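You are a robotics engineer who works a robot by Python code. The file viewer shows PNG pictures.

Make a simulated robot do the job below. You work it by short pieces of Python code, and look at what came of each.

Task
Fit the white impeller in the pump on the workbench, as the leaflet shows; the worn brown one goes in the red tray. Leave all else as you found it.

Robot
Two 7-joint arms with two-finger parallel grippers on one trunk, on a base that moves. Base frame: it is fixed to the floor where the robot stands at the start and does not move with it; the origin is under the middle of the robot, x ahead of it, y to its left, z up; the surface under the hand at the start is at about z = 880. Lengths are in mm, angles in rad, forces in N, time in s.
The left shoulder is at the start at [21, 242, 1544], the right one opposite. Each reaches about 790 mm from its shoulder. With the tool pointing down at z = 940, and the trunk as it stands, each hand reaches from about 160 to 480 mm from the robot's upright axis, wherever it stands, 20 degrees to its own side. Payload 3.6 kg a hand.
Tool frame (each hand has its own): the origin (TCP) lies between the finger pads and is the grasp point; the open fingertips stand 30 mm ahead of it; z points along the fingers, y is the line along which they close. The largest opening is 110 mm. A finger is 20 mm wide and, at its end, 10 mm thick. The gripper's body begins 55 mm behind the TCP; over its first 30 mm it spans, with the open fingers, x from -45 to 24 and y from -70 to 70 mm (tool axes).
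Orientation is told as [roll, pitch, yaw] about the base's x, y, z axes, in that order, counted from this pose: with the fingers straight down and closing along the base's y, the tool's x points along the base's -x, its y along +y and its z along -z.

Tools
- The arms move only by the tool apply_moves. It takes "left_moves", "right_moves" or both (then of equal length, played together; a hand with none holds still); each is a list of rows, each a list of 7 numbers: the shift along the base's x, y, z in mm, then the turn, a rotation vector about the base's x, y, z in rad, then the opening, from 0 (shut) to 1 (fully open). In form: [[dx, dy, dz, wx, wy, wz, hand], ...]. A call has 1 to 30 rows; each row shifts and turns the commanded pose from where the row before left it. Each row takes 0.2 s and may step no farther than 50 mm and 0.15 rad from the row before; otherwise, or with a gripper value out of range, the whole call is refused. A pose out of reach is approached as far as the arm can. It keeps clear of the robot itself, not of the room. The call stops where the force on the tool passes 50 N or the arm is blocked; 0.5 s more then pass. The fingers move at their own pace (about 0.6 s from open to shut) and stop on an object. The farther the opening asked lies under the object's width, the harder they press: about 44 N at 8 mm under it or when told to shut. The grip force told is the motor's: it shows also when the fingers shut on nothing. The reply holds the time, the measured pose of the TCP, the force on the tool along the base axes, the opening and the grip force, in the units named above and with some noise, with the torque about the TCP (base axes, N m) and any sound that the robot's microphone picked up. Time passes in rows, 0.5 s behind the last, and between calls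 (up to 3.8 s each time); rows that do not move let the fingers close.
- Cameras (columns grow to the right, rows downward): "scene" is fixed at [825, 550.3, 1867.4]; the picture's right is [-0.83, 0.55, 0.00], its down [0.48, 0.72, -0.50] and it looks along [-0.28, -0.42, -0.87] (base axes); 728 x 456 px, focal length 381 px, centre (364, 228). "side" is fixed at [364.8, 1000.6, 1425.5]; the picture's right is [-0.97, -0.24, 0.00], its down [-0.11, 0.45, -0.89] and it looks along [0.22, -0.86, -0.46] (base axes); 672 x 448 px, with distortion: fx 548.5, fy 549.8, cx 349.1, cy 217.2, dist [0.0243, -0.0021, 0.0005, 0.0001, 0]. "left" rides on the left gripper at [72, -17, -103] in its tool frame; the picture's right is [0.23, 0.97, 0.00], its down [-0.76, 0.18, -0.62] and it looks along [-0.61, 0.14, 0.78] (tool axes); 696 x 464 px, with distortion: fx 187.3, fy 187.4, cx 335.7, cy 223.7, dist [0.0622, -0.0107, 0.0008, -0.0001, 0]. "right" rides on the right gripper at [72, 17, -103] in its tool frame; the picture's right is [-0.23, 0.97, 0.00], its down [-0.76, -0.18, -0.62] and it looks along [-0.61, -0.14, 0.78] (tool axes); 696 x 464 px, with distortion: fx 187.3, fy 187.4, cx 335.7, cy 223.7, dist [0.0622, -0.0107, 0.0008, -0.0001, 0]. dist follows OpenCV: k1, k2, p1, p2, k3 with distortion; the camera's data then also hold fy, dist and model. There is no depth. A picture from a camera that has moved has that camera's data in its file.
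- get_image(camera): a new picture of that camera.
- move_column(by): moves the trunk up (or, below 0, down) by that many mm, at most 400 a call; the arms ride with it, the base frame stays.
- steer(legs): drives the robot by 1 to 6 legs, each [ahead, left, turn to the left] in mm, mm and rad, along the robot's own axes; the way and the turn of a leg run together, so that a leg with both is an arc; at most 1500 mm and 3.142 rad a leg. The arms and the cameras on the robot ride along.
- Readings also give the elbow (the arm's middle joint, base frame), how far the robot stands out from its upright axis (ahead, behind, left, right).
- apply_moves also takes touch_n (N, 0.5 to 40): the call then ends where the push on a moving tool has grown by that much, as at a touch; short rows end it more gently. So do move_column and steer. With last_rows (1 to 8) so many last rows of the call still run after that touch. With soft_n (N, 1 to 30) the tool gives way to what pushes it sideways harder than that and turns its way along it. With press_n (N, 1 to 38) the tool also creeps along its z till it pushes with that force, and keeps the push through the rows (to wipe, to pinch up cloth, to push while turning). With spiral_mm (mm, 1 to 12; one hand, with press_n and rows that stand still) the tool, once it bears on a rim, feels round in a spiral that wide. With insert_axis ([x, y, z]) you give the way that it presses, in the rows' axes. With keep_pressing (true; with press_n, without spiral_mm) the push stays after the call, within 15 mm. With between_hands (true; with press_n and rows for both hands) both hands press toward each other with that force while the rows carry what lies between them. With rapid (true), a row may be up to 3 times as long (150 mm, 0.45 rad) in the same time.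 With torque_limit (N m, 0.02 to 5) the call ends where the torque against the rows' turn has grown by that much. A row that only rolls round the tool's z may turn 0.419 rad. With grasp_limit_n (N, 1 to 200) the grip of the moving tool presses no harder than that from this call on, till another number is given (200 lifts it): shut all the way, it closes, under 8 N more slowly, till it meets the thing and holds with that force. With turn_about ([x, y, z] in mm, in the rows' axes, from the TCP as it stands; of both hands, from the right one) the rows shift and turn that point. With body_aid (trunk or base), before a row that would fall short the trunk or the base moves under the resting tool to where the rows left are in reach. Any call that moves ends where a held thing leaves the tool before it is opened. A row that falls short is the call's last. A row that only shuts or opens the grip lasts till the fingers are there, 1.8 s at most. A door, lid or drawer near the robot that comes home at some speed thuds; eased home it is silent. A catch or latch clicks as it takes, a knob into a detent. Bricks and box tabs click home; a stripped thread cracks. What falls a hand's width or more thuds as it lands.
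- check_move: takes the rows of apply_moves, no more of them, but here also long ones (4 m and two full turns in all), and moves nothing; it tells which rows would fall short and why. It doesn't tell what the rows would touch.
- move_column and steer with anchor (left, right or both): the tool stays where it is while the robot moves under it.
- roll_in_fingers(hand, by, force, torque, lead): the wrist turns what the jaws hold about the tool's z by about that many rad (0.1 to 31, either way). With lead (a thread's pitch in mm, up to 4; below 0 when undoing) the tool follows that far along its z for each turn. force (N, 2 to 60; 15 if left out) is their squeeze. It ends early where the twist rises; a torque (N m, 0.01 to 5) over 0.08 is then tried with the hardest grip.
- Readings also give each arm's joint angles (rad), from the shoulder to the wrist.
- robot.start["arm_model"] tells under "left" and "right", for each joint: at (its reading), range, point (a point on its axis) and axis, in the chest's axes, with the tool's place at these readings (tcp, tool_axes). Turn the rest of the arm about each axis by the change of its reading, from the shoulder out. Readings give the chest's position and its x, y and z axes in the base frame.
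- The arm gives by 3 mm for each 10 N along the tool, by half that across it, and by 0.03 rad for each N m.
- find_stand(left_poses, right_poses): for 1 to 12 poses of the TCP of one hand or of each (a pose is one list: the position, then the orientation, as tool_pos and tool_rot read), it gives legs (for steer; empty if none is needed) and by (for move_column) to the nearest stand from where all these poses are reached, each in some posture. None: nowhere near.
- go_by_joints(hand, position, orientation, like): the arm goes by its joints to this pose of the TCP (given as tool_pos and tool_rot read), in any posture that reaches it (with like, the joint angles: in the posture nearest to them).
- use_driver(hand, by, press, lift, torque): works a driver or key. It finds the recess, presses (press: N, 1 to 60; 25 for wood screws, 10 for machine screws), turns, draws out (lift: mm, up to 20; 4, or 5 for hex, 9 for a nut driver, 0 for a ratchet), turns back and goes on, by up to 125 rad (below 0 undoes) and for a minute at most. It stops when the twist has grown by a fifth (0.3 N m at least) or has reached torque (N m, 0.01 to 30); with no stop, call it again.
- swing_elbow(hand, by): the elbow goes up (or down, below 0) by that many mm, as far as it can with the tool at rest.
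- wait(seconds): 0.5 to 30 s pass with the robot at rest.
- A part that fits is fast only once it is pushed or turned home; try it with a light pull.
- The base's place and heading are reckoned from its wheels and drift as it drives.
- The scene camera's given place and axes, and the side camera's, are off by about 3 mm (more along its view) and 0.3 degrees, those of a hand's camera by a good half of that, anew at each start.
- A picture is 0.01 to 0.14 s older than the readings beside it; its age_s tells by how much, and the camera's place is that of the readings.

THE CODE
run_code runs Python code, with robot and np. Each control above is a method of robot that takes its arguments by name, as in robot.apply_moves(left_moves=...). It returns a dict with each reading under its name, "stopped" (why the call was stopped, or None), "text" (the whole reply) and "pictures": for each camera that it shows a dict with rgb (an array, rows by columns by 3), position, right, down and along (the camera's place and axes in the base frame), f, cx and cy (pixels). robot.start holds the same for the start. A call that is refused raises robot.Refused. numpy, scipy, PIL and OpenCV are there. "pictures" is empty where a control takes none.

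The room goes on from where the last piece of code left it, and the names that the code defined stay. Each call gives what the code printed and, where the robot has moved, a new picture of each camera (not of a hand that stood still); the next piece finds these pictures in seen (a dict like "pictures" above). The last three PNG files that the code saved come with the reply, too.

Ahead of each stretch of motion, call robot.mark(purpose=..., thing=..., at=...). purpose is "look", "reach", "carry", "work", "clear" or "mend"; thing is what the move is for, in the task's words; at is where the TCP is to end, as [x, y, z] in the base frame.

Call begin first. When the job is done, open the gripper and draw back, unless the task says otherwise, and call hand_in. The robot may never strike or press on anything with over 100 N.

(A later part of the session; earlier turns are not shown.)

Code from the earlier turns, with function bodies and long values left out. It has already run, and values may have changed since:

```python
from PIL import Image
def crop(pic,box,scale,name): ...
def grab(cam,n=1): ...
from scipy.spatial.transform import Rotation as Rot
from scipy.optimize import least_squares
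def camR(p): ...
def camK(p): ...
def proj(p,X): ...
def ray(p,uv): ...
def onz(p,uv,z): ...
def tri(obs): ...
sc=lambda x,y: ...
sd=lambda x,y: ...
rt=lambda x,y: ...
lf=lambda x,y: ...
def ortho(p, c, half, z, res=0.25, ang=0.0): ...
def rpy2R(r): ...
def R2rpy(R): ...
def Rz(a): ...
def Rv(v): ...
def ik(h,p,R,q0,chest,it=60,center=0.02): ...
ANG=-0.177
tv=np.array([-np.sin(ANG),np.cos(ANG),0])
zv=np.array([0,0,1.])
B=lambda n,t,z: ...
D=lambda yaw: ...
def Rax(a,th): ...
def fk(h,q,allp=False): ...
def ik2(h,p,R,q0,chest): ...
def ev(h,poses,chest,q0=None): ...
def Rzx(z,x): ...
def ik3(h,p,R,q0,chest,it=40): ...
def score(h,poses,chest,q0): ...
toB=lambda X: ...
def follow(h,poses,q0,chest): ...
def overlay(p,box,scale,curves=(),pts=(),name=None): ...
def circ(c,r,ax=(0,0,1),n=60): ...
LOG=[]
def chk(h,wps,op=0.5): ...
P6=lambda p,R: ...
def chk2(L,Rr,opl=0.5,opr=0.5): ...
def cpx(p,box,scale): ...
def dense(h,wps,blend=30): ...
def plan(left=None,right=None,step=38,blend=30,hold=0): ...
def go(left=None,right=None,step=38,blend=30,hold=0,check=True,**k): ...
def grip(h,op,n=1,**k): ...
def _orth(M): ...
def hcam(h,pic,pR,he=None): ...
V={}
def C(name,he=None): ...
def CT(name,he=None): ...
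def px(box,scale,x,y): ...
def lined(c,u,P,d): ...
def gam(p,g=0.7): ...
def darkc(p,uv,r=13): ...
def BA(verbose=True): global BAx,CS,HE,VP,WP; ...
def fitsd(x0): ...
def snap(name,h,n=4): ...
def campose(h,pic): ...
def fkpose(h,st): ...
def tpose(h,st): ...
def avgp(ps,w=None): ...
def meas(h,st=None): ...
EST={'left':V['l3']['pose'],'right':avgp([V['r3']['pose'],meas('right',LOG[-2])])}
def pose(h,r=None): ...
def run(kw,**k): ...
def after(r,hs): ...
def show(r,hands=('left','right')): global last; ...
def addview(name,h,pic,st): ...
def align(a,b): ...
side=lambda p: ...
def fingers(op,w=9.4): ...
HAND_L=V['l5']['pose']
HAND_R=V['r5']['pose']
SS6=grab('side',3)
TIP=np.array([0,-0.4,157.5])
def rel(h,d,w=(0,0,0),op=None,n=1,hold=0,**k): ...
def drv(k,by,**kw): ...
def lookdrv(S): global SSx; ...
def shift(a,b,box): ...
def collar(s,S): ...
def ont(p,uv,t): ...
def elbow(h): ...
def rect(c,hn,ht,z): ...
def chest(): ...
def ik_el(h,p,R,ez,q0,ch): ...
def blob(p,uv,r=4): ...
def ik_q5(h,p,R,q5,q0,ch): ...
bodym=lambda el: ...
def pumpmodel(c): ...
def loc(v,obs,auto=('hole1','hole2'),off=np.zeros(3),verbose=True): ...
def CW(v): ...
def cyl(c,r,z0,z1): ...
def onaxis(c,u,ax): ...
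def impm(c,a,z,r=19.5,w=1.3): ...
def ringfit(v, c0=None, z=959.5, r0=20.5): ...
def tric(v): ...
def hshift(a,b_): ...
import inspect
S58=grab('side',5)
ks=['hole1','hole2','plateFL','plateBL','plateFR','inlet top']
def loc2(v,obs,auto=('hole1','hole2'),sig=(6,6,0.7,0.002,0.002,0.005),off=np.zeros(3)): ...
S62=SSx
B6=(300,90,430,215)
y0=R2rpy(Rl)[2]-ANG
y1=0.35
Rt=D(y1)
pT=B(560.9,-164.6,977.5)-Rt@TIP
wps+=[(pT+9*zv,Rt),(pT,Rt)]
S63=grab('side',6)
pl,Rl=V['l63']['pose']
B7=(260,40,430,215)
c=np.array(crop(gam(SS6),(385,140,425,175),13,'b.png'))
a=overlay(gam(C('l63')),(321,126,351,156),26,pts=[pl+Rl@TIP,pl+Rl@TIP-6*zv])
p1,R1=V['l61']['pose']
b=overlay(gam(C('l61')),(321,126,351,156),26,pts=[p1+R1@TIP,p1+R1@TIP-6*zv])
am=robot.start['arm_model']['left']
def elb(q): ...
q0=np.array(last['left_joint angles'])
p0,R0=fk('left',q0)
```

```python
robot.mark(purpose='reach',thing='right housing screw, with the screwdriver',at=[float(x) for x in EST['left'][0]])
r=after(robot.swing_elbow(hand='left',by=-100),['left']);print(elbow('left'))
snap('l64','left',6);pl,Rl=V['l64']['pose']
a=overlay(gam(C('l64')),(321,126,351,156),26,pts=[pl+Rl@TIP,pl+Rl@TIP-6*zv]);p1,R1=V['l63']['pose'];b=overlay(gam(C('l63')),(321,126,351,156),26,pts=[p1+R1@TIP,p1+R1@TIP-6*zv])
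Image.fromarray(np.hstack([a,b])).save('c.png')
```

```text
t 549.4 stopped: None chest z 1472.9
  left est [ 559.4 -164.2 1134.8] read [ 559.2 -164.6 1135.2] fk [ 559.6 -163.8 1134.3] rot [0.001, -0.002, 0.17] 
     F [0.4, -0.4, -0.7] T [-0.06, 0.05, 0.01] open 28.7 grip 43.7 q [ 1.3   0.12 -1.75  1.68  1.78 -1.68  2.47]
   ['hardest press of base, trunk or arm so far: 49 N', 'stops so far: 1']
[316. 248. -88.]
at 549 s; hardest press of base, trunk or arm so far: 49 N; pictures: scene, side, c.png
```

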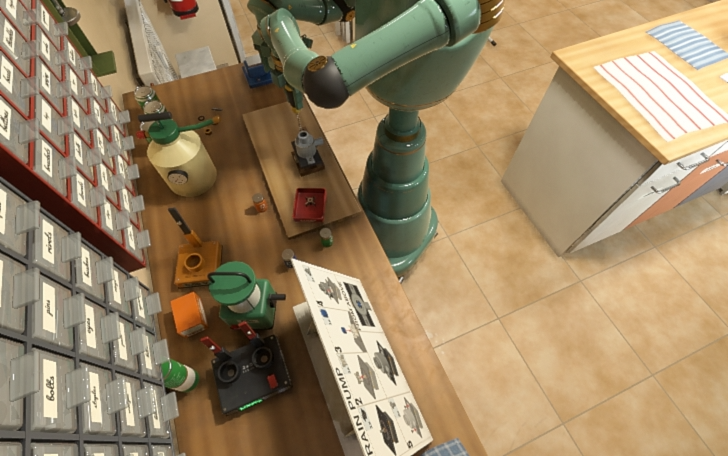

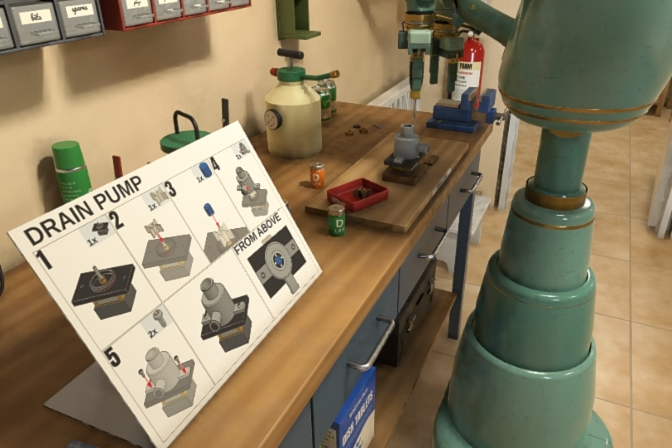

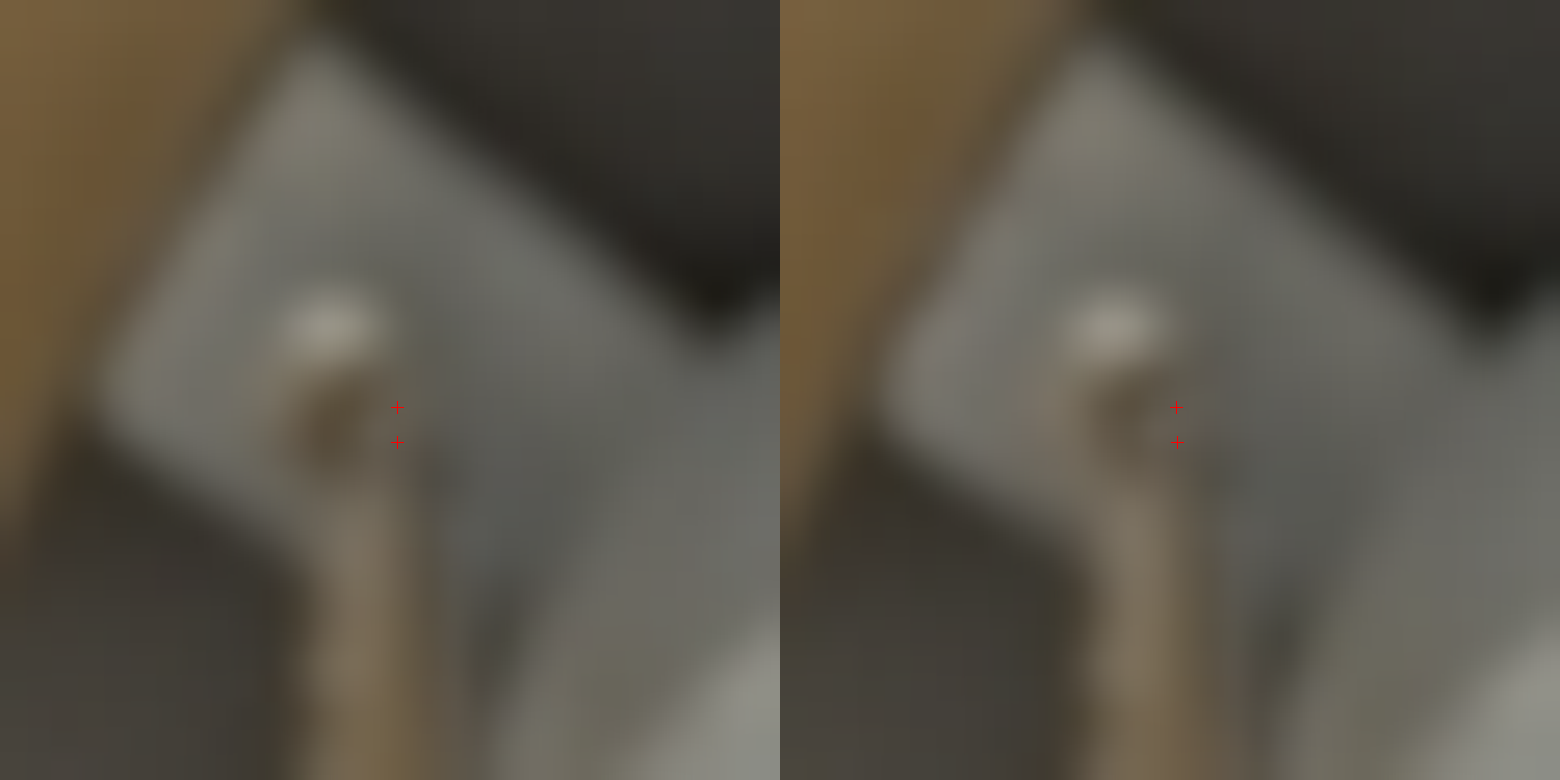

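```python
rt=np.array(C('l64')['right']);rt[2]=0
rel('left',-1.1*rt-0.8*zv)
robot.mark(purpose='work',thing='right housing screw: drive it in',at=[float(x) for x in EST['left'][0]-13*zv])
r=drv('R',50)
lookdrv(B(561.5,-165.8,969));print(elbow('left'))
```

```text
t 549.7 stopped: None chest z 1473.0
  left est [ 560.1 -164.9 1133.9] read [ 560.  -164.8 1134.1] fk [ 559.8 -164.  1133.6] rot [0.003, -0.002, 0.17] 
     F [-0.1, -0.5, -1.8] T [-0.05, 0.0, -0.01] open 28.7 grip 44.0 q [ 1.3   0.12 -1.75  1.68  1.78 -1.67  2.46]
   ["left joints allow a turn about the tool's z of: [5.585, -0.524]", 'hardest press of base, trunk or arm so far: 49 N', 'stops so far: 1']
t 611.6 stopped: None chest z 1472.8
  left est [ 561.1 -164.7 1125.7] read [ 560.3 -165.  1125.9] fk [ 561.8 -164.4 1125.6] rot [-0.001, -0.001, 1.759] 
     F [-0.6, -0.3, -0.5] T [0.03, 0.0, -0.02] open 28.7 grip 44.2 q [ 1.27  0.12 -1.74  1.66  1.75 -1.68 -2.24]
   ['hardest press of base, trunk or arm so far: 49 N', 'stops so far: 1', 'turned: 17.593']
[17.593]
tip [ 561.098 -163.658  968.544]
[316. 250. -97.]
at 612 s; hardest press of base, trunk or arm so far: 49 N; pictures: scene, left, side, a.png
```

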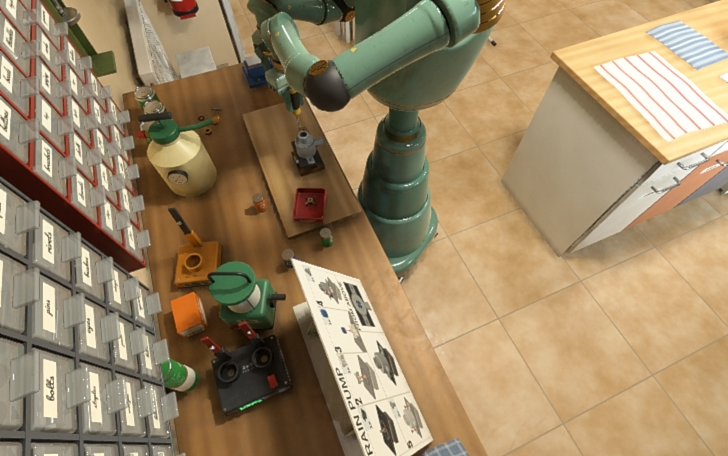

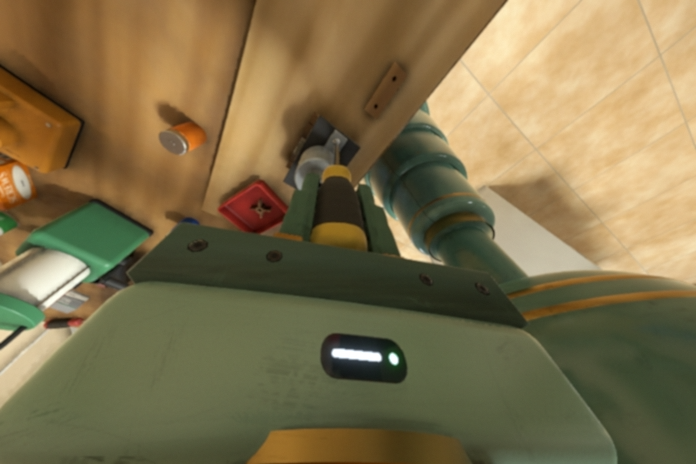

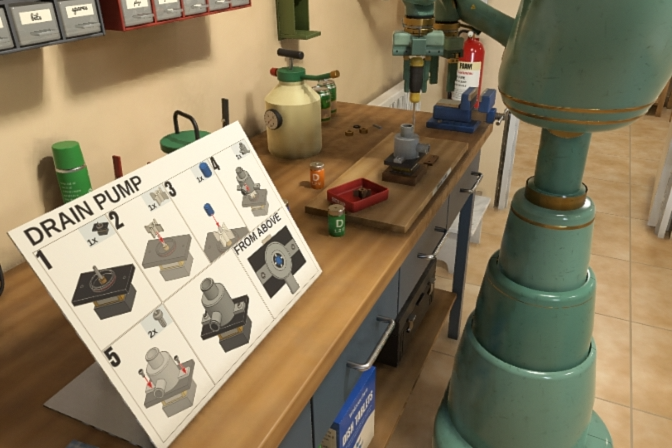

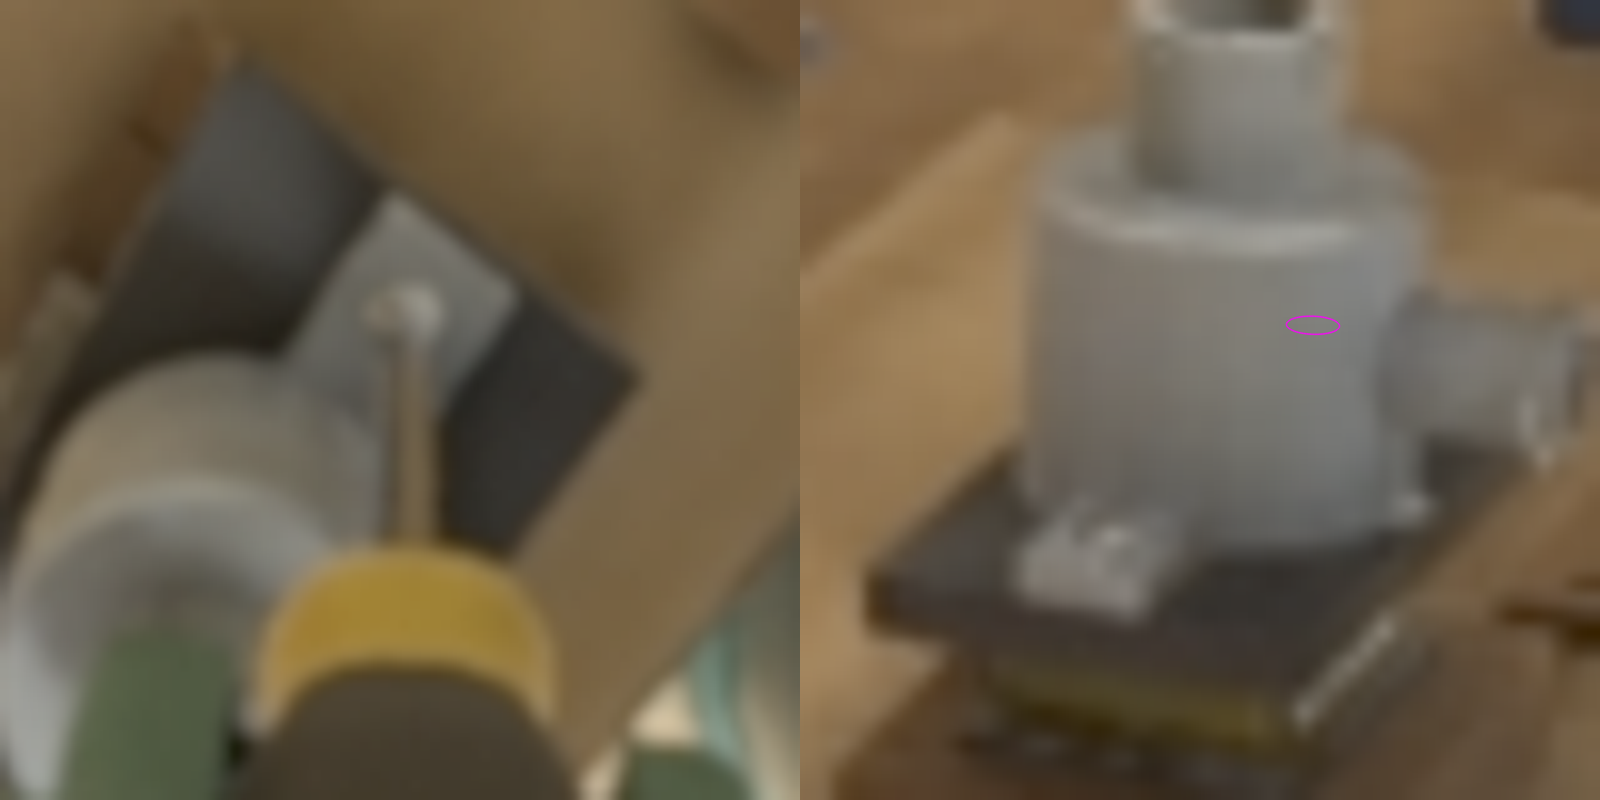

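```python
r=drv('R',50)
lookdrv(B(561.5,-165.8,969));print(elbow('left'))
print([ (l['time'],l['stopped'],l.get('turned'),toB(np.array(l['left_tool_pos'])).round(1)) for l in LOG if 'turned' in l])
```

```text
t 633.9 stopped: the twist has grown chest z 1473.6
  left est [ 562.1 -165.3 1119.8] read [ 562.6 -164.8 1119.3] fk [ 561.6 -165.9 1120.2] rot [0.003, -0.009, 2.788] 
     F [-0.3, -0.1, 2.2] T [0.02, 0.05, 0.04] open 28.7 grip 43.9 q [ 1.34  0.1  -1.83  1.64  1.77 -1.56 -1.25]
   ['hardest press of base, trunk or arm so far: 49 N', 'stops so far: 1', 'turned: 8.36', 'stopped: the twist has grown']
[17.593, 8.36]
tip [ 560.269 -164.874  962.536]
[324. 245. -82.]
[(82.5, None, -2.985, array([ 561.5,  -76.9, 1124.5])), (127.6, None, -15.882, array([ 559.9,  -77.2, 1127.1])), (179.2, None, -15.673, array([ 560.3,  -76.6, 1125. ])), (246.8, None, -8.762, array([ 564.9, -163.7, 1127.9])), (300.8, 'the arm was blocked; the commanded pose is now the measured one', -15.987, array([ 564. , -164. , 1122.7])), (351.7, None, -8.954, array([ 562.4, -164.6, 1127.5])), (514.8, None, 17.244, array([ 560.9,  -74.9, 1125.6])), (542.3, 'the twist has grown', 8.098, array([ 563.5,  -78.9, 1119.8])), (611.6, None, 17.593, array([ 560.3, -165. , 1125.9])), (633.9, 'the twist has grown', 8.36, array([ 562.6, -164.8, 1119.3]))]
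at 634 s; hardest press of base, trunk or arm so far: 49 N; pictures: scene, left, side, a.png
```

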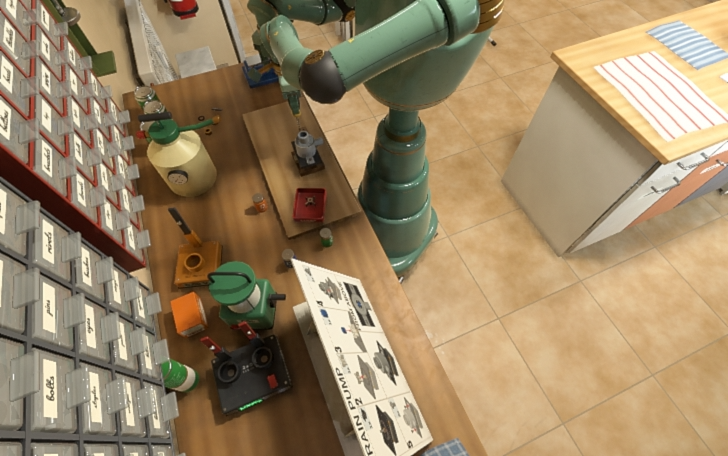

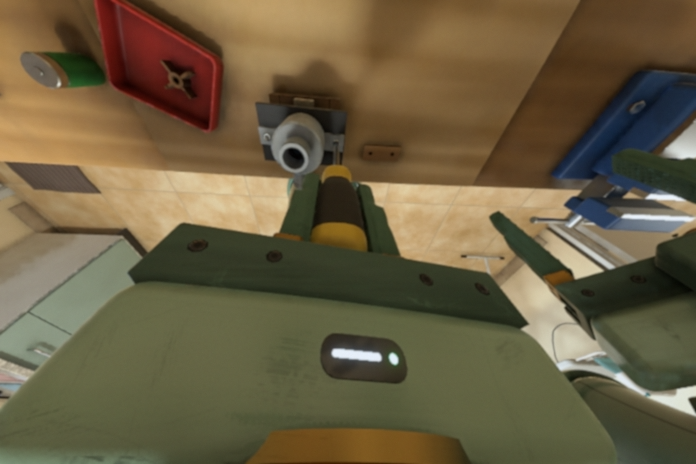

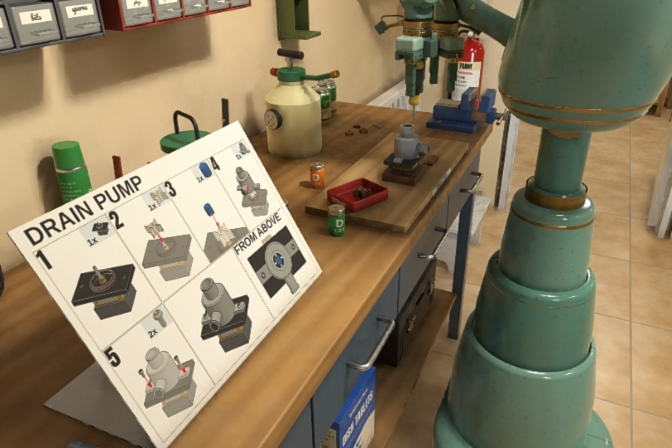

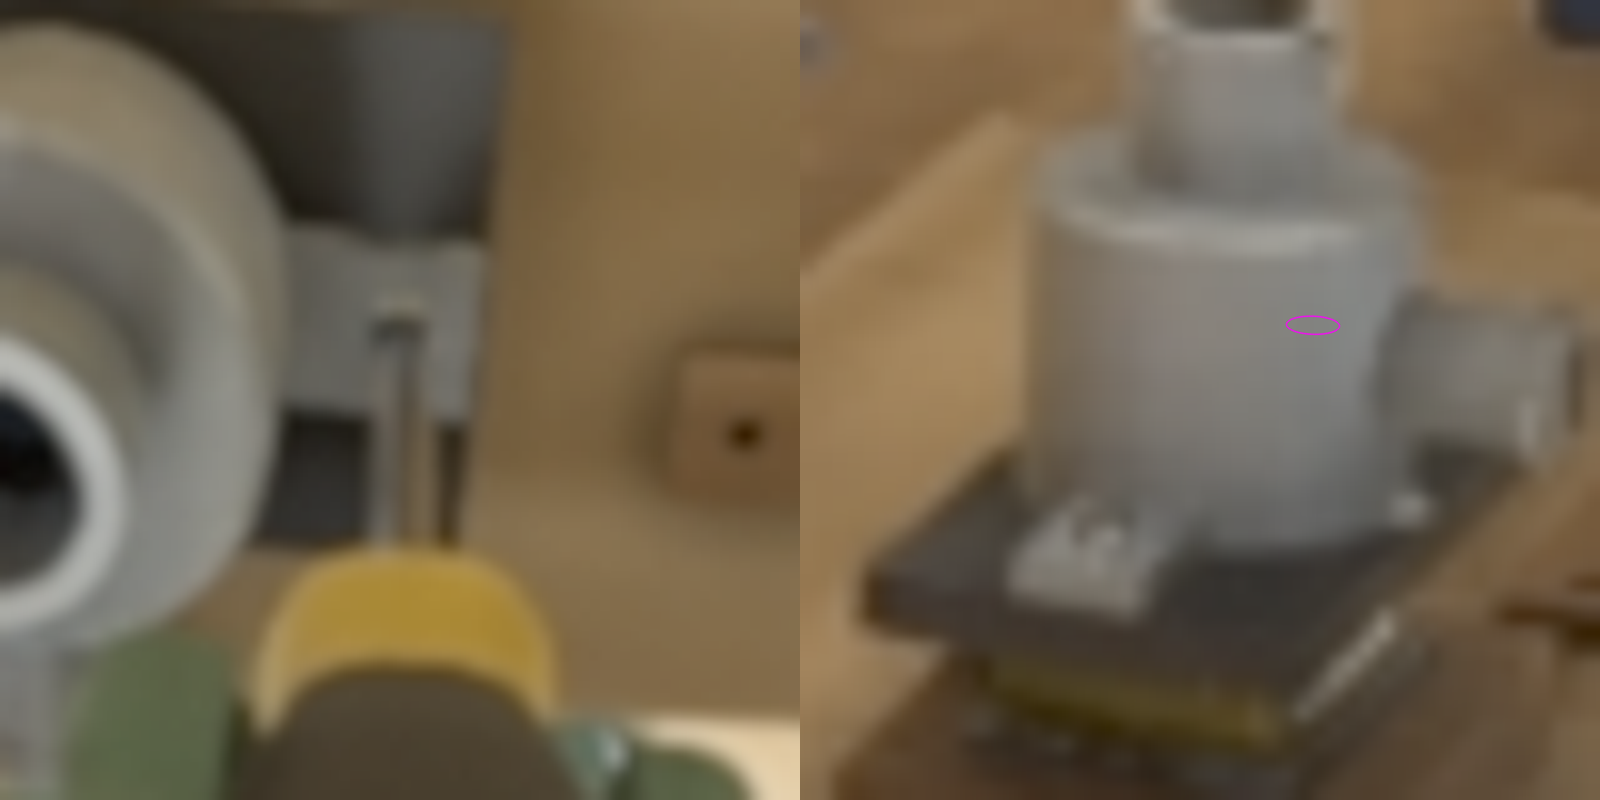

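```python
from scipy.spatial import cKDTree
def boxp(x,y,z,s=7):
    g=np.stack(np.meshgrid(*[np.linspace(a,b,max(2,int(abs(b-a)/s)+1)) for a,b in (x,y,z)],indexing='ij'),-1);m=np.ones(g.shape[:3],bool);m[1:-1,1:-1,1:-1]=False;return g[m]
def cylp(r,z0,z1,s=7):
    return np.array([[r*np.cos(a),r*np.sin(a),z] for z in np.linspace(z0,z1,max(2,int(abs(z1-z0)/s)+1)) for a in np.linspace(0,2*np.pi,max(4,int(2*np.pi*r/s)),endpoint=False)])
def handp(h,w):
    cy=17 if h=='right' else -17
    L=[boxp((-10,10),(s*w/2,s*(w/2+11)),(0,30)) for s in(1,-1)]+[boxp((-10,10),(s*w/2,s*(w/2+20)),(-55,0)) for s in(1,-1)]
    L+=[boxp((-45,24),(-70,70),(-110,-55)),boxp((52,95),(cy-22,cy+22),(-135,-90)),cylp(45,-230,-110)]
    return np.vstack(L)
SDP=np.vstack([cylp(15,-40,50),cylp(12,50,75),cylp(3,75,157.5)])
PUMP=np.vstack([cylp(29,956,1007)+B(561.6,-122.1,0),cylp(17,1007,1029)+B(561.6,-122.1,0),np.array([B(*p) for p in boxp((528,596),(-177,-67),(946,966))])])
OBS=np.vstack([cylp(12,1104,1128)+B(769,-186,0),cylp(17,880,942)+B(747,-23,0)])
W=lambda P,pts:P[0]+pts@P[1].T
md=lambda a,b:cKDTree(a).query(b)[0].min()
def poses(h,rows,start=None):
    p,R=start or EST[h];out=[]
    for w in rows:p=p+np.array(w[:3]);R=Rv(w[3:6])@R;out.append((p,R,w[6]))
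    return out
sh=-95*tv
HL=(HAND_L[0]+sh,HAND_L[1]);HR=(HAND_R[0]+sh,HAND_R[1])
pl,Rl=EST['left'];pr,Rr_=EST['right']
sl=lambda A,Bq,u:Rv(Rot.from_matrix(Bq@A.T).as_rotvec()*u)@A
print(toB(Rot.from_matrix(HR[1]@Rr_.T).as_rotvec()),toB(Rot.from_matrix(HL[1]@Rl.T).as_rotvec()))
kl=plan(left=[(pl+22*zv,Rl),HL],blend=10,step=39)['left_moves']
kr=plan(right=[(B(572,-290,1108),sl(Rr_,HR[1],0.6),0.45),(HR[0]-62*HR[1][:,2],HR[1],0.45),(HR[0],HR[1],0.45)],blend=15,step=36,hold=1)['right_moves']
kl=kl+[[0,0,0,0,0,0,0.0]]*(len(kr)-len(kl));KW=dict(left_moves=kl,right_moves=kr)
print(len(kl),robot.check_move(**KW)['text'],max(np.linalg.norm(w[3:6]) for w in kl+kr))
for i,(a,b) in enumerate(zip(poses('left',kl),poses('right',kr))):
    Lp=W(a,handp('left',29));Sp=W(a,SDP);Rp=W(b,handp('right',110*b[2]))
    print(i,toB(a[0]).round(),toB(b[0]).round(),'R-L %.0f R-S %.0f R-pump %.0f S-pump %.0f obs %.0f'%(md(Rp,Lp),md(Rp,Sp),md(Rp,PUMP),md(Sp,PUMP),md(np.vstack([Lp,Sp,Rp]),OBS)))
```

```text
[-1.646 -1.064  2.024] [-0.014 -0.     1.928]
29 every row is in reach 0.1235558136463093
0 [ 562. -165. 1133.] [ 552. -363. 1091.] R-L 45 R-S 105 R-pump 174 S-pump 9 obs 137
1 [ 565. -165. 1142.] [ 553. -359. 1092.] R-L 35 R-S 101 R-pump 173 S-pump 11 obs 142
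2 [ 571. -165. 1143.] [ 554. -354. 1093.] R-L 36 R-S 101 R-pump 172 S-pump 13 obs 141
3 [ 577. -164. 1144.] [ 556. -349. 1094.] R-L 33 R-S 103 R-pump 168 S-pump 13 obs 142
4 [ 583. -164. 1144.] [ 557. -344. 1096.] R-L 33 R-S 102 R-pump 164 S-pump 16 obs 145
5 [ 589. -163. 1145.] [ 559. -339. 1097.] R-L 33 R-S 98 R-pump 162 S-pump 18 obs 134
6 [ 595. -163. 1146.] [ 560. -334. 1098.] R-L 26 R-S 91 R-pump 160 S-pump 22 obs 124
7 [ 601. -162. 1146.] [ 561. -329. 1099.] R-L 30 R-S 82 R-pump 158 S-pump 23 obs 115
8 [ 607. -162. 1147.] [ 563. -323. 1100.] R-L 35 R-S 72 R-pump 155 S-pump 25 obs 109
9 [ 613. -161. 1148.] [ 564. -318. 1101.] R-L 35 R-S 66 R-pump 152 S-pump 28 obs 104
10 [ 619. -161. 1148.] [ 566. -313. 1103.] R-L 31 R-S 64 R-pump 148 S-pump 32 obs 101
11 [ 625. -160. 1149.] [ 567. -308. 1104.] R-L 24 R-S 63 R-pump 144 S-pump 37 obs 100
12 [ 631. -160. 1150.] [ 568. -303. 1105.] R-L 27 R-S 65 R-pump 138 S-pump 42 obs 97
13 [ 637. -159. 1151.] [ 570. -298. 1106.] R-L 36 R-S 71 R-pump 133 S-pump 48 obs 91
14 [ 643. -159. 1151.] [ 571. -293. 1107.] R-L 41 R-S 79 R-pump 127 S-pump 54 obs 85
15 [ 649. -158. 1152.] [ 572. -285. 1108.] R-L 41 R-S 90 R-pump 119 S-pump 60 obs 80
16 [ 654. -158. 1152.] [ 573. -275. 1109.] R-L 50 R-S 83 R-pump 110 S-pump 64 obs 77
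17 [ 656. -158. 1153.] [ 574. -264. 1109.] R-L 56 R-S 74 R-pump 101 S-pump 66 obs 76
18 [ 656. -158. 1153.] [ 574. -254. 1109.] R-L 54 R-S 64 R-pump 94 S-pump 66 obs 76
19 [ 656. -158. 1153.] [ 575. -243. 1110.] R-L 45 R-S 55 R-pump 87 S-pump 66 obs 76
20 [ 656. -158. 1153.] [ 576. -232. 1110.] R-L 37 R-S 49 R-pump 81 S-pump 66 obs 76
21 [ 656. -158. 1153.] [ 576. -222. 1111.] R-L 32 R-S 44 R-pump 75 S-pump 66 obs 76
22 [ 656. -158. 1153.] [ 577. -211. 1111.] R-L 31 R-S 41 R-pump 71 S-pump 66 obs 76
23 [ 656. -158. 1153.] [ 578. -201. 1112.] R-L 30 R-S 41 R-pump 67 S-pump 66 obs 76
24 [ 656. -158. 1153.] [ 579. -190. 1112.] R-L 29 R-S 42 R-pump 63 S-pump 66 obs 76
25 [ 656. -158. 1153.] [ 601. -179. 1111.] R-L 15 R-S 23 R-pump 46 S-pump 66 obs 76
26 [ 656. -158. 1153.] [ 625. -170. 1109.] R-L 15 R-S 10 R-pump 38 S-pump 66 obs 76
27 [ 656. -158. 1153.] [ 637. -166. 1109.] R-L 15 R-S 10 R-pump 38 S-pump 66 obs 76
28 [ 656. -158. 1153.] [ 637. -166. 1109.] R-L 15 R-S 10 R-pump 38 S-pump 66 obs 76
at 634 s; hardest press of base, trunk or arm so far: 49 N; pictures: scene, side
```

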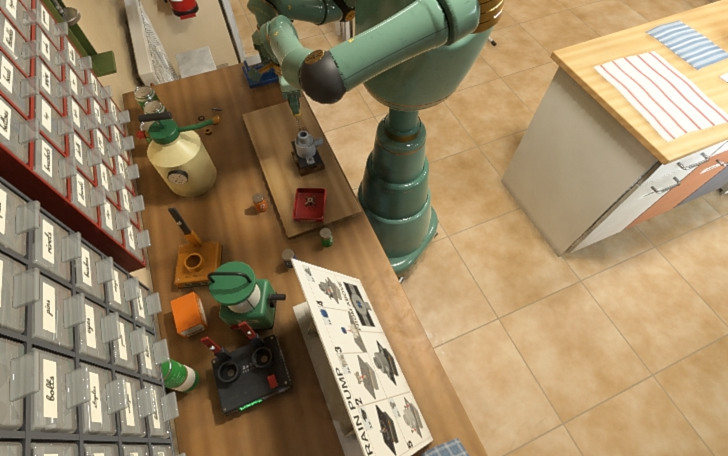

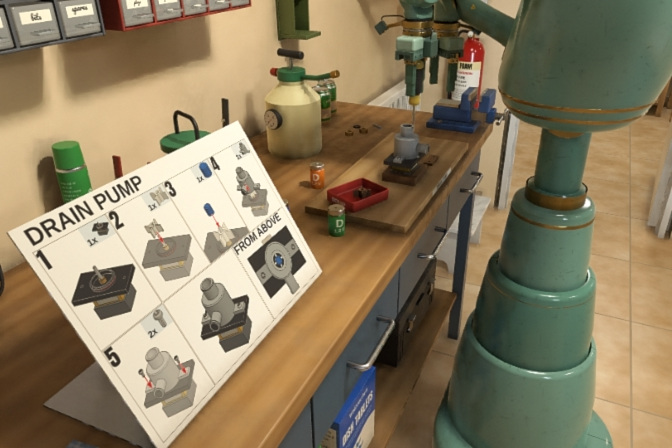

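```python
print(R2rpy(EST['left'][1]),R2rpy(HL[1]),last['left_tool_rot'],R2rpy(fkpose('left',last)[1]),Rot.from_matrix(HL[1]@EST['left'][1].T).as_rotvec())
r=robot.get_image(camera='left');print({k:r[k] for k in r if k.startswith('left')})
```

```text
[ 0.003 -0.002  2.621] [ 0.013 -0.009 -1.734] [0.003, -0.009, 2.788] [0.002 0.005 2.455] [-0.014  0.002  1.928]
{}
at 634 s; hardest press of base, trunk or arm so far: 49 N; pictures: none, as the robot has not moved
```

```python
import types
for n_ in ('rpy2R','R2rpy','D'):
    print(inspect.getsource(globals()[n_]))
R0=np.diag([-1.,1.,-1.])
used=set()
def names(co):
    s=set(co.co_names)
    for c_ in co.co_consts:
        if isinstance(c_,types.CodeType):s|=names(c_)
    return s
for n_,fn in list(globals().items()):
    if isinstance(fn,types.FunctionType) and fn.__globals__ is globals():
        g=[k for k in names(fn.__code__) if k in globals() and not callable(globals()[k]) and not isinstance(globals()[k],types.ModuleType)]
        if g:print(n_,g)
EST['left']=meas('left')
print(R2rpy(EST['left'][1]),R2rpy(HL[1]),last['left_tool_rot'],R2rpy(fkpose('left',last)[1]),R2rpy(EST['right'][1]),last['right_tool_rot'],toB(meas('right')[0]),toB(EST['right'][0]))
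```

```text
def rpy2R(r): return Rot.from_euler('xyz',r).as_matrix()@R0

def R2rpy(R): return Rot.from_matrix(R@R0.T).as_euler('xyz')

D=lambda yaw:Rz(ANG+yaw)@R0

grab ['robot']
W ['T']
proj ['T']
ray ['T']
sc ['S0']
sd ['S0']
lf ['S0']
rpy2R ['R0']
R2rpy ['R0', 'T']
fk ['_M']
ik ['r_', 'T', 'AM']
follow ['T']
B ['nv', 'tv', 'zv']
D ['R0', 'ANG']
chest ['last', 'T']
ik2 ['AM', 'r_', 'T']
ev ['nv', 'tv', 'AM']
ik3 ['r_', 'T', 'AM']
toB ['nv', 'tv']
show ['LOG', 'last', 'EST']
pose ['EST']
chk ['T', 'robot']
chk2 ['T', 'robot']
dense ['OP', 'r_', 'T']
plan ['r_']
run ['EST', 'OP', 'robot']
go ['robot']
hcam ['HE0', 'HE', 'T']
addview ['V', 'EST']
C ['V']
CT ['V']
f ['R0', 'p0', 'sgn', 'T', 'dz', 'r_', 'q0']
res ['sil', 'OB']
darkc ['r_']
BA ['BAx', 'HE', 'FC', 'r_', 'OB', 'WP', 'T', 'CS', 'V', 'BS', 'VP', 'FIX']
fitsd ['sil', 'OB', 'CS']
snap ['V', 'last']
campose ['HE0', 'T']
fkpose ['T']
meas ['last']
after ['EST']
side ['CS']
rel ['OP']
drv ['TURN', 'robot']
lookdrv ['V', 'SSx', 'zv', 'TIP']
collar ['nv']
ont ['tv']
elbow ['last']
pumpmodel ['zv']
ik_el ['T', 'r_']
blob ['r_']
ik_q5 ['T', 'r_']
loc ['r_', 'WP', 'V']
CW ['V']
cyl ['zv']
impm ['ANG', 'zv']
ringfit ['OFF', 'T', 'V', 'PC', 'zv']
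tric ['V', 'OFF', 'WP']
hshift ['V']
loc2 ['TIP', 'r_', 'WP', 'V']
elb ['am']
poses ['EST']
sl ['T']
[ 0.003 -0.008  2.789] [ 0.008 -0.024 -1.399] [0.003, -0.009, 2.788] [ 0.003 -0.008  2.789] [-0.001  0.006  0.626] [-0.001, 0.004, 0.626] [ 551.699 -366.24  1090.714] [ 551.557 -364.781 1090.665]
at 634 s; hardest press of base, trunk or arm so far: 49 N; pictures: none, as the robot has not moved
```

```python
pl,Rl=EST['left'];pr,Rr_=EST['right']
kl=plan(left=[(pl+24*zv,Rl),HL],blend=8,step=39)['left_moves']
kr=plan(right=[(B(560,-335,1104),sl(Rr_,HR[1],0.55),0.45),(HR[0]-62*HR[1][:,2],HR[1],0.45),(HR[0],HR[1],0.45)],blend=15,step=36,hold=1)['right_moves']
kl=kl+[[0,0,0,0,0,0,0.0]]*(len(kr)-len(kl));KW=dict(left_moves=kl,right_moves=kr)
print(len(kl),robot.check_move(**KW)['text'],max(np.linalg.norm(w[3:6]) for w in kl+kr))
for i,(a,b) in enumerate(zip(poses('left',kl),poses('right',kr))):
    Lp=W(a,handp('left',29));Sp=W(a,SDP);Rp=W(b,handp('right',110*b[2]))
    print(i,toB(a[0]).round(),round(R2rpy(a[1])[2],2),toB(b[0]).round(),'R-L %.0f R-S %.0f R-pump %.0f S-pump %.0f obs %.0f'%(md(Rp,Lp),md(Rp,Sp),md(Rp,PUMP),md(Sp,PUMP),md(np.vstack([Lp,Sp,Rp]),OBS)))
for v in ('r2','r3','r4','r5','r6'):print(v,toB(V[v]['pose'][0]).round(1),R2rpy(V[v]['pose'][1]).round(3),V[v]['open'],np.round(V[v]['st']['right_joint angles'],2))
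Image.fromarray(np.vstack([np.hstack([gam(V[v]['pic'])['rgb'] for v in vs]) for vs in (('r2','r3'),('r5','r6'))])).save('a.png')
```

```text
29 every row is in reach 0.1264769676915002
0 [ 562. -165. 1133.] 2.79 [ 552. -364. 1091.] R-L 49 R-S 106 R-pump 175 S-pump 10 obs 137
1 [ 565. -165. 1144.] 2.85 [ 552. -362. 1092.] R-L 45 R-S 104 R-pump 176 S-pump 12 obs 144
2 [ 570. -165. 1145.] 2.97 [ 553. -360. 1093.] R-L 41 R-S 107 R-pump 177 S-pump 13 obs 141
3 [ 576. -164. 1145.] 3.1 [ 554. -358. 1094.] R-L 42 R-S 112 R-pump 176 S-pump 13 obs 139
4 [ 582. -164. 1146.] -3.06 [ 554. -356. 1095.] R-L 37 R-S 113 R-pump 174 S-pump 16 obs 140
5 [ 587. -163. 1146.] -2.93 [ 555. -353. 1096.] R-L 45 R-S 111 R-pump 174 S-pump 18 obs 143
6 [ 593. -163. 1147.] -2.8 [ 555. -351. 1097.] R-L 40 R-S 108 R-pump 175 S-pump 21 obs 133
7 [ 599. -162. 1147.] -2.68 [ 556. -349. 1098.] R-L 37 R-S 101 R-pump 176 S-pump 24 obs 123
8 [ 604. -162. 1148.] -2.55 [ 557. -347. 1099.] R-L 48 R-S 94 R-pump 175 S-pump 25 obs 115
9 [ 610. -161. 1148.] -2.42 [ 557. -345. 1100.] R-L 58 R-S 90 R-pump 174 S-pump 27 obs 108
10 [ 616. -161. 1149.] -2.3 [ 558. -342. 1101.] R-L 62 R-S 91 R-pump 172 S-pump 31 obs 104
11 [ 621. -160. 1149.] -2.17 [ 559. -340. 1102.] R-L 62 R-S 93 R-pump 168 S-pump 35 obs 101
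12 [ 627. -160. 1150.] -2.04 [ 559. -338. 1103.] R-L 58 R-S 95 R-pump 163 S-pump 39 obs 99
13 [ 633. -160. 1151.] -1.92 [ 560. -336. 1104.] R-L 63 R-S 100 R-pump 157 S-pump 44 obs 96
14 [ 638. -159. 1151.] -1.79 [ 561. -326. 1104.] R-L 67 R-S 101 R-pump 146 S-pump 49 obs 90
15 [ 644. -159. 1152.] -1.67 [ 563. -312. 1105.] R-L 64 R-S 104 R-pump 133 S-pump 54 obs 84
16 [ 649. -158. 1152.] -1.54 [ 565. -299. 1106.] R-L 60 R-S 107 R-pump 121 S-pump 60 obs 80
17 [ 654. -158. 1153.] -1.44 [ 566. -286. 1107.] R-L 67 R-S 94 R-pump 111 S-pump 64 obs 77
18 [ 656. -158. 1153.] -1.4 [ 568. -272. 1107.] R-L 72 R-S 82 R-pump 101 S-pump 66 obs 76
19 [ 656. -158. 1153.] -1.4 [ 570. -259. 1108.] R-L 60 R-S 70 R-pump 93 S-pump 66 obs 76
20 [ 656. -158. 1153.] -1.4 [ 571. -245. 1109.] R-L 49 R-S 60 R-pump 85 S-pump 66 obs 76
21 [ 656. -158. 1153.] -1.4 [ 573. -232. 1110.] R-L 39 R-S 51 R-pump 79 S-pump 66 obs 76
22 [ 656. -158. 1153.] -1.4 [ 575. -218. 1110.] R-L 35 R-S 45 R-pump 73 S-pump 66 obs 76
23 [ 656. -158. 1153.] -1.4 [ 576. -205. 1111.] R-L 32 R-S 43 R-pump 68 S-pump 66 obs 76
24 [ 656. -158. 1153.] -1.4 [ 578. -191. 1112.] R-L 29 R-S 43 R-pump 63 S-pump 66 obs 76
25 [ 656. -158. 1153.] -1.4 [ 601. -179. 1111.] R-L 15 R-S 23 R-pump 46 S-pump 66 obs 76
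26 [ 656. -158. 1153.] -1.4 [ 625. -170. 1109.] R-L 15 R-S 10 R-pump 38 S-pump 66 obs 76
27 [ 656. -158. 1153.] -1.4 [ 637. -166. 1109.] R-L 15 R-S 10 R-pump 38 S-pump 66 obs 76
28 [ 656. -158. 1153.] -1.4 [ 637. -166. 1109.] R-L 15 R-S 10 R-pump 38 S-pump 66 obs 76
r2 [ 653.4 -188.7  998.7] [-0.    -0.002  1.456] 56.1 [ 0.34 -0.15 -0.08  1.16  2.45  1.83  1.07]
r3 [ 659.3 -183.8  935.3] [0.002 0.001 1.455] 25.9 [ 0.46 -0.19  0.04  0.74  2.52  1.43  1.22]
r4 [ 636.7  -71.1 1108.6] [ 0.103  1.519 -2.865] 25.9 [ 0.09  0.3  -0.96  1.52  1.37  0.69  1.74]
r5 [ 636.7  -70.8 1108.9] [ 0.105  1.519 -2.862] 25.9 [ 0.09  0.29 -0.96  1.52  1.37  0.69  1.74]
r6 [ 519.5 -349.9 1035.3] [0.001 0.003 0.22 ] 46.1 [-0.1  -0.02  0.24  1.85  2.38  2.18  1.74]
at 634 s; hardest press of base, trunk or arm so far: 49 N; pictures: scene, side, a.png
```

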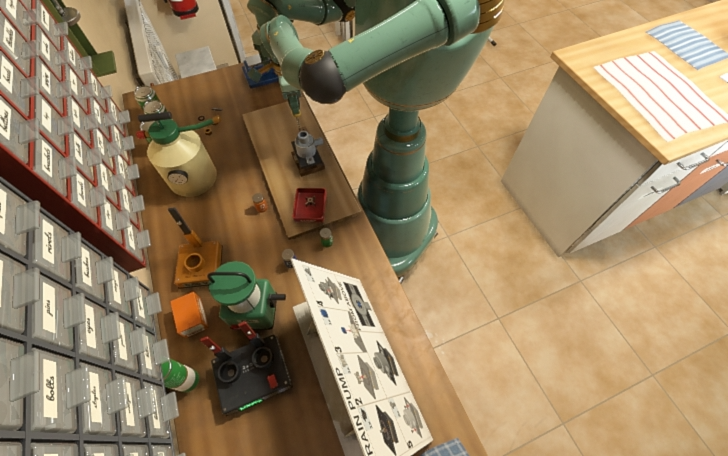

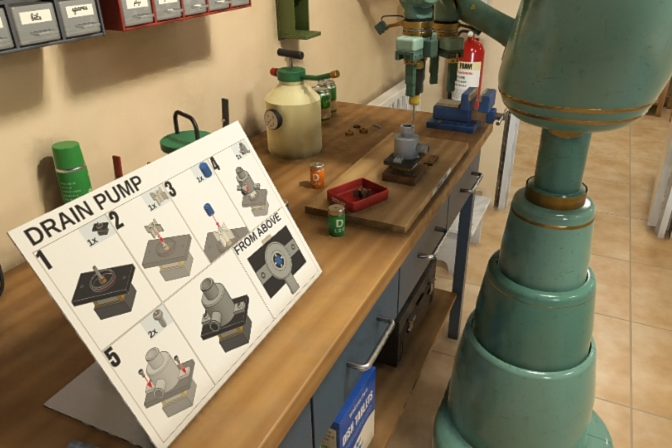

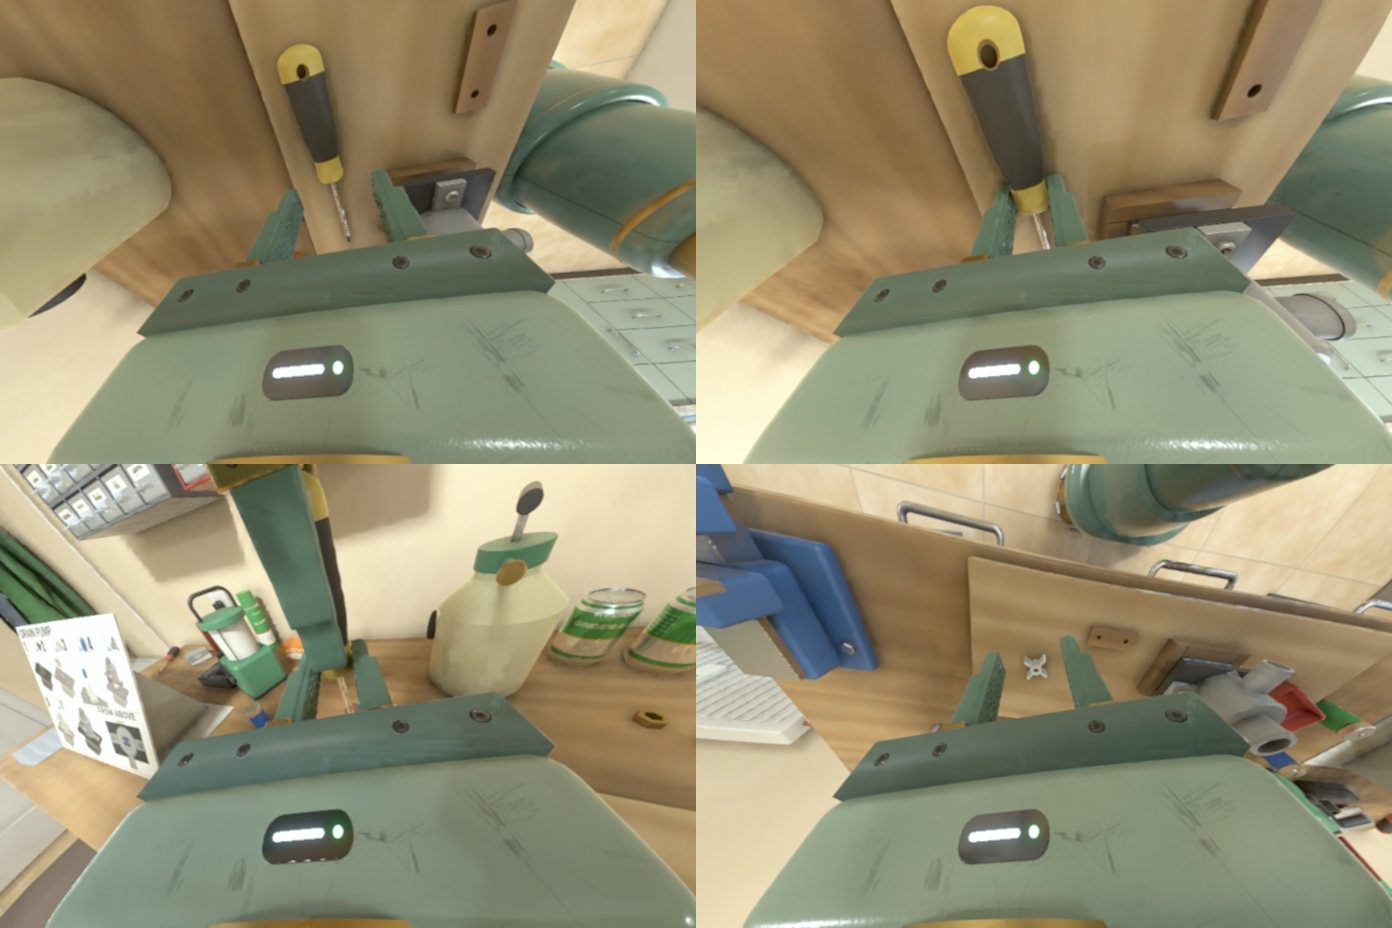

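```python
robot.mark(purpose='carry',thing='screwdriver: pass it to the right hand to lay it back',at=[float(x) for x in HL[0]])
r=run(KW)
snap('r65','right');snap('l65','left');S65=grab('side',5)
a=np.array(crop(gam(V['r5']['pic']),(240,110,440,270),4,'a.png'));b=np.array(crop(gam(V['r65']['pic']),(240,110,440,270),4,'a.png'))
Image.fromarray(np.hstack([a,b])).save('a.png')
a=np.array(crop(gam(V['l5']['pic']),(200,100,400,260),4,'b.png'));b=np.array(crop(gam(V['l65']['pic']),(200,100,400,260),4,'b.png'))
Image.fromarray(np.hstack([a,b])).save('b.png')
crop(gam(S65),(330,20,490,190),6,'c.png')
pl,Rl=EST['left'];pr,Rr_=EST['right']
print('left TCP in right frame now',Rr_.T@(pl-pr),'then',HAND_R[1].T@(HAND_L[0]-HAND_R[0]))
```

```text
t 640.0 stopped: None chest z 1473.3
  left est [ 655.5 -157.8 1152.6] read [ 656.  -158.1 1152.7] fk [ 655.  -157.7 1152.5] rot [0.008, -0.02, -1.397] 
     F [-0.3, -0.9, -1.1] T [0.0, 0.0, -0.03] open 28.7 grip 44.0 q [ 1.52  0.05 -1.92  1.36  1.98 -1.41  0.49]
  right est [ 635.9 -166.3 1109.3] read [ 635.6 -165.9 1109.2] fk [ 635.6 -167.  1109.6] rot [0.045, 1.517, -2.921] 
     F [-0.4, -0.4, -0.6] T [0.0, 0.0, 0.01] open 50.1 grip 0.1 q [ 0.32  0.45 -1.27  1.71  1.66  0.99  1.5 ]
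   ["left joints allow a turn about the tool's z of: [3.491, -2.967]", "right joints allow a turn about the tool's z of: [1.396, -4.538]", 'hardest press of base, trunk or arm so far: 49 N', 'stops so far: 1']
left TCP in right frame now [44.441 -1.053 19.046] then [44.881 -0.867 18.386]
at 640 s; hardest press of base, trunk or arm so far: 49 N; pictures: scene, right, left, side, a.png, b.png, c.png
```

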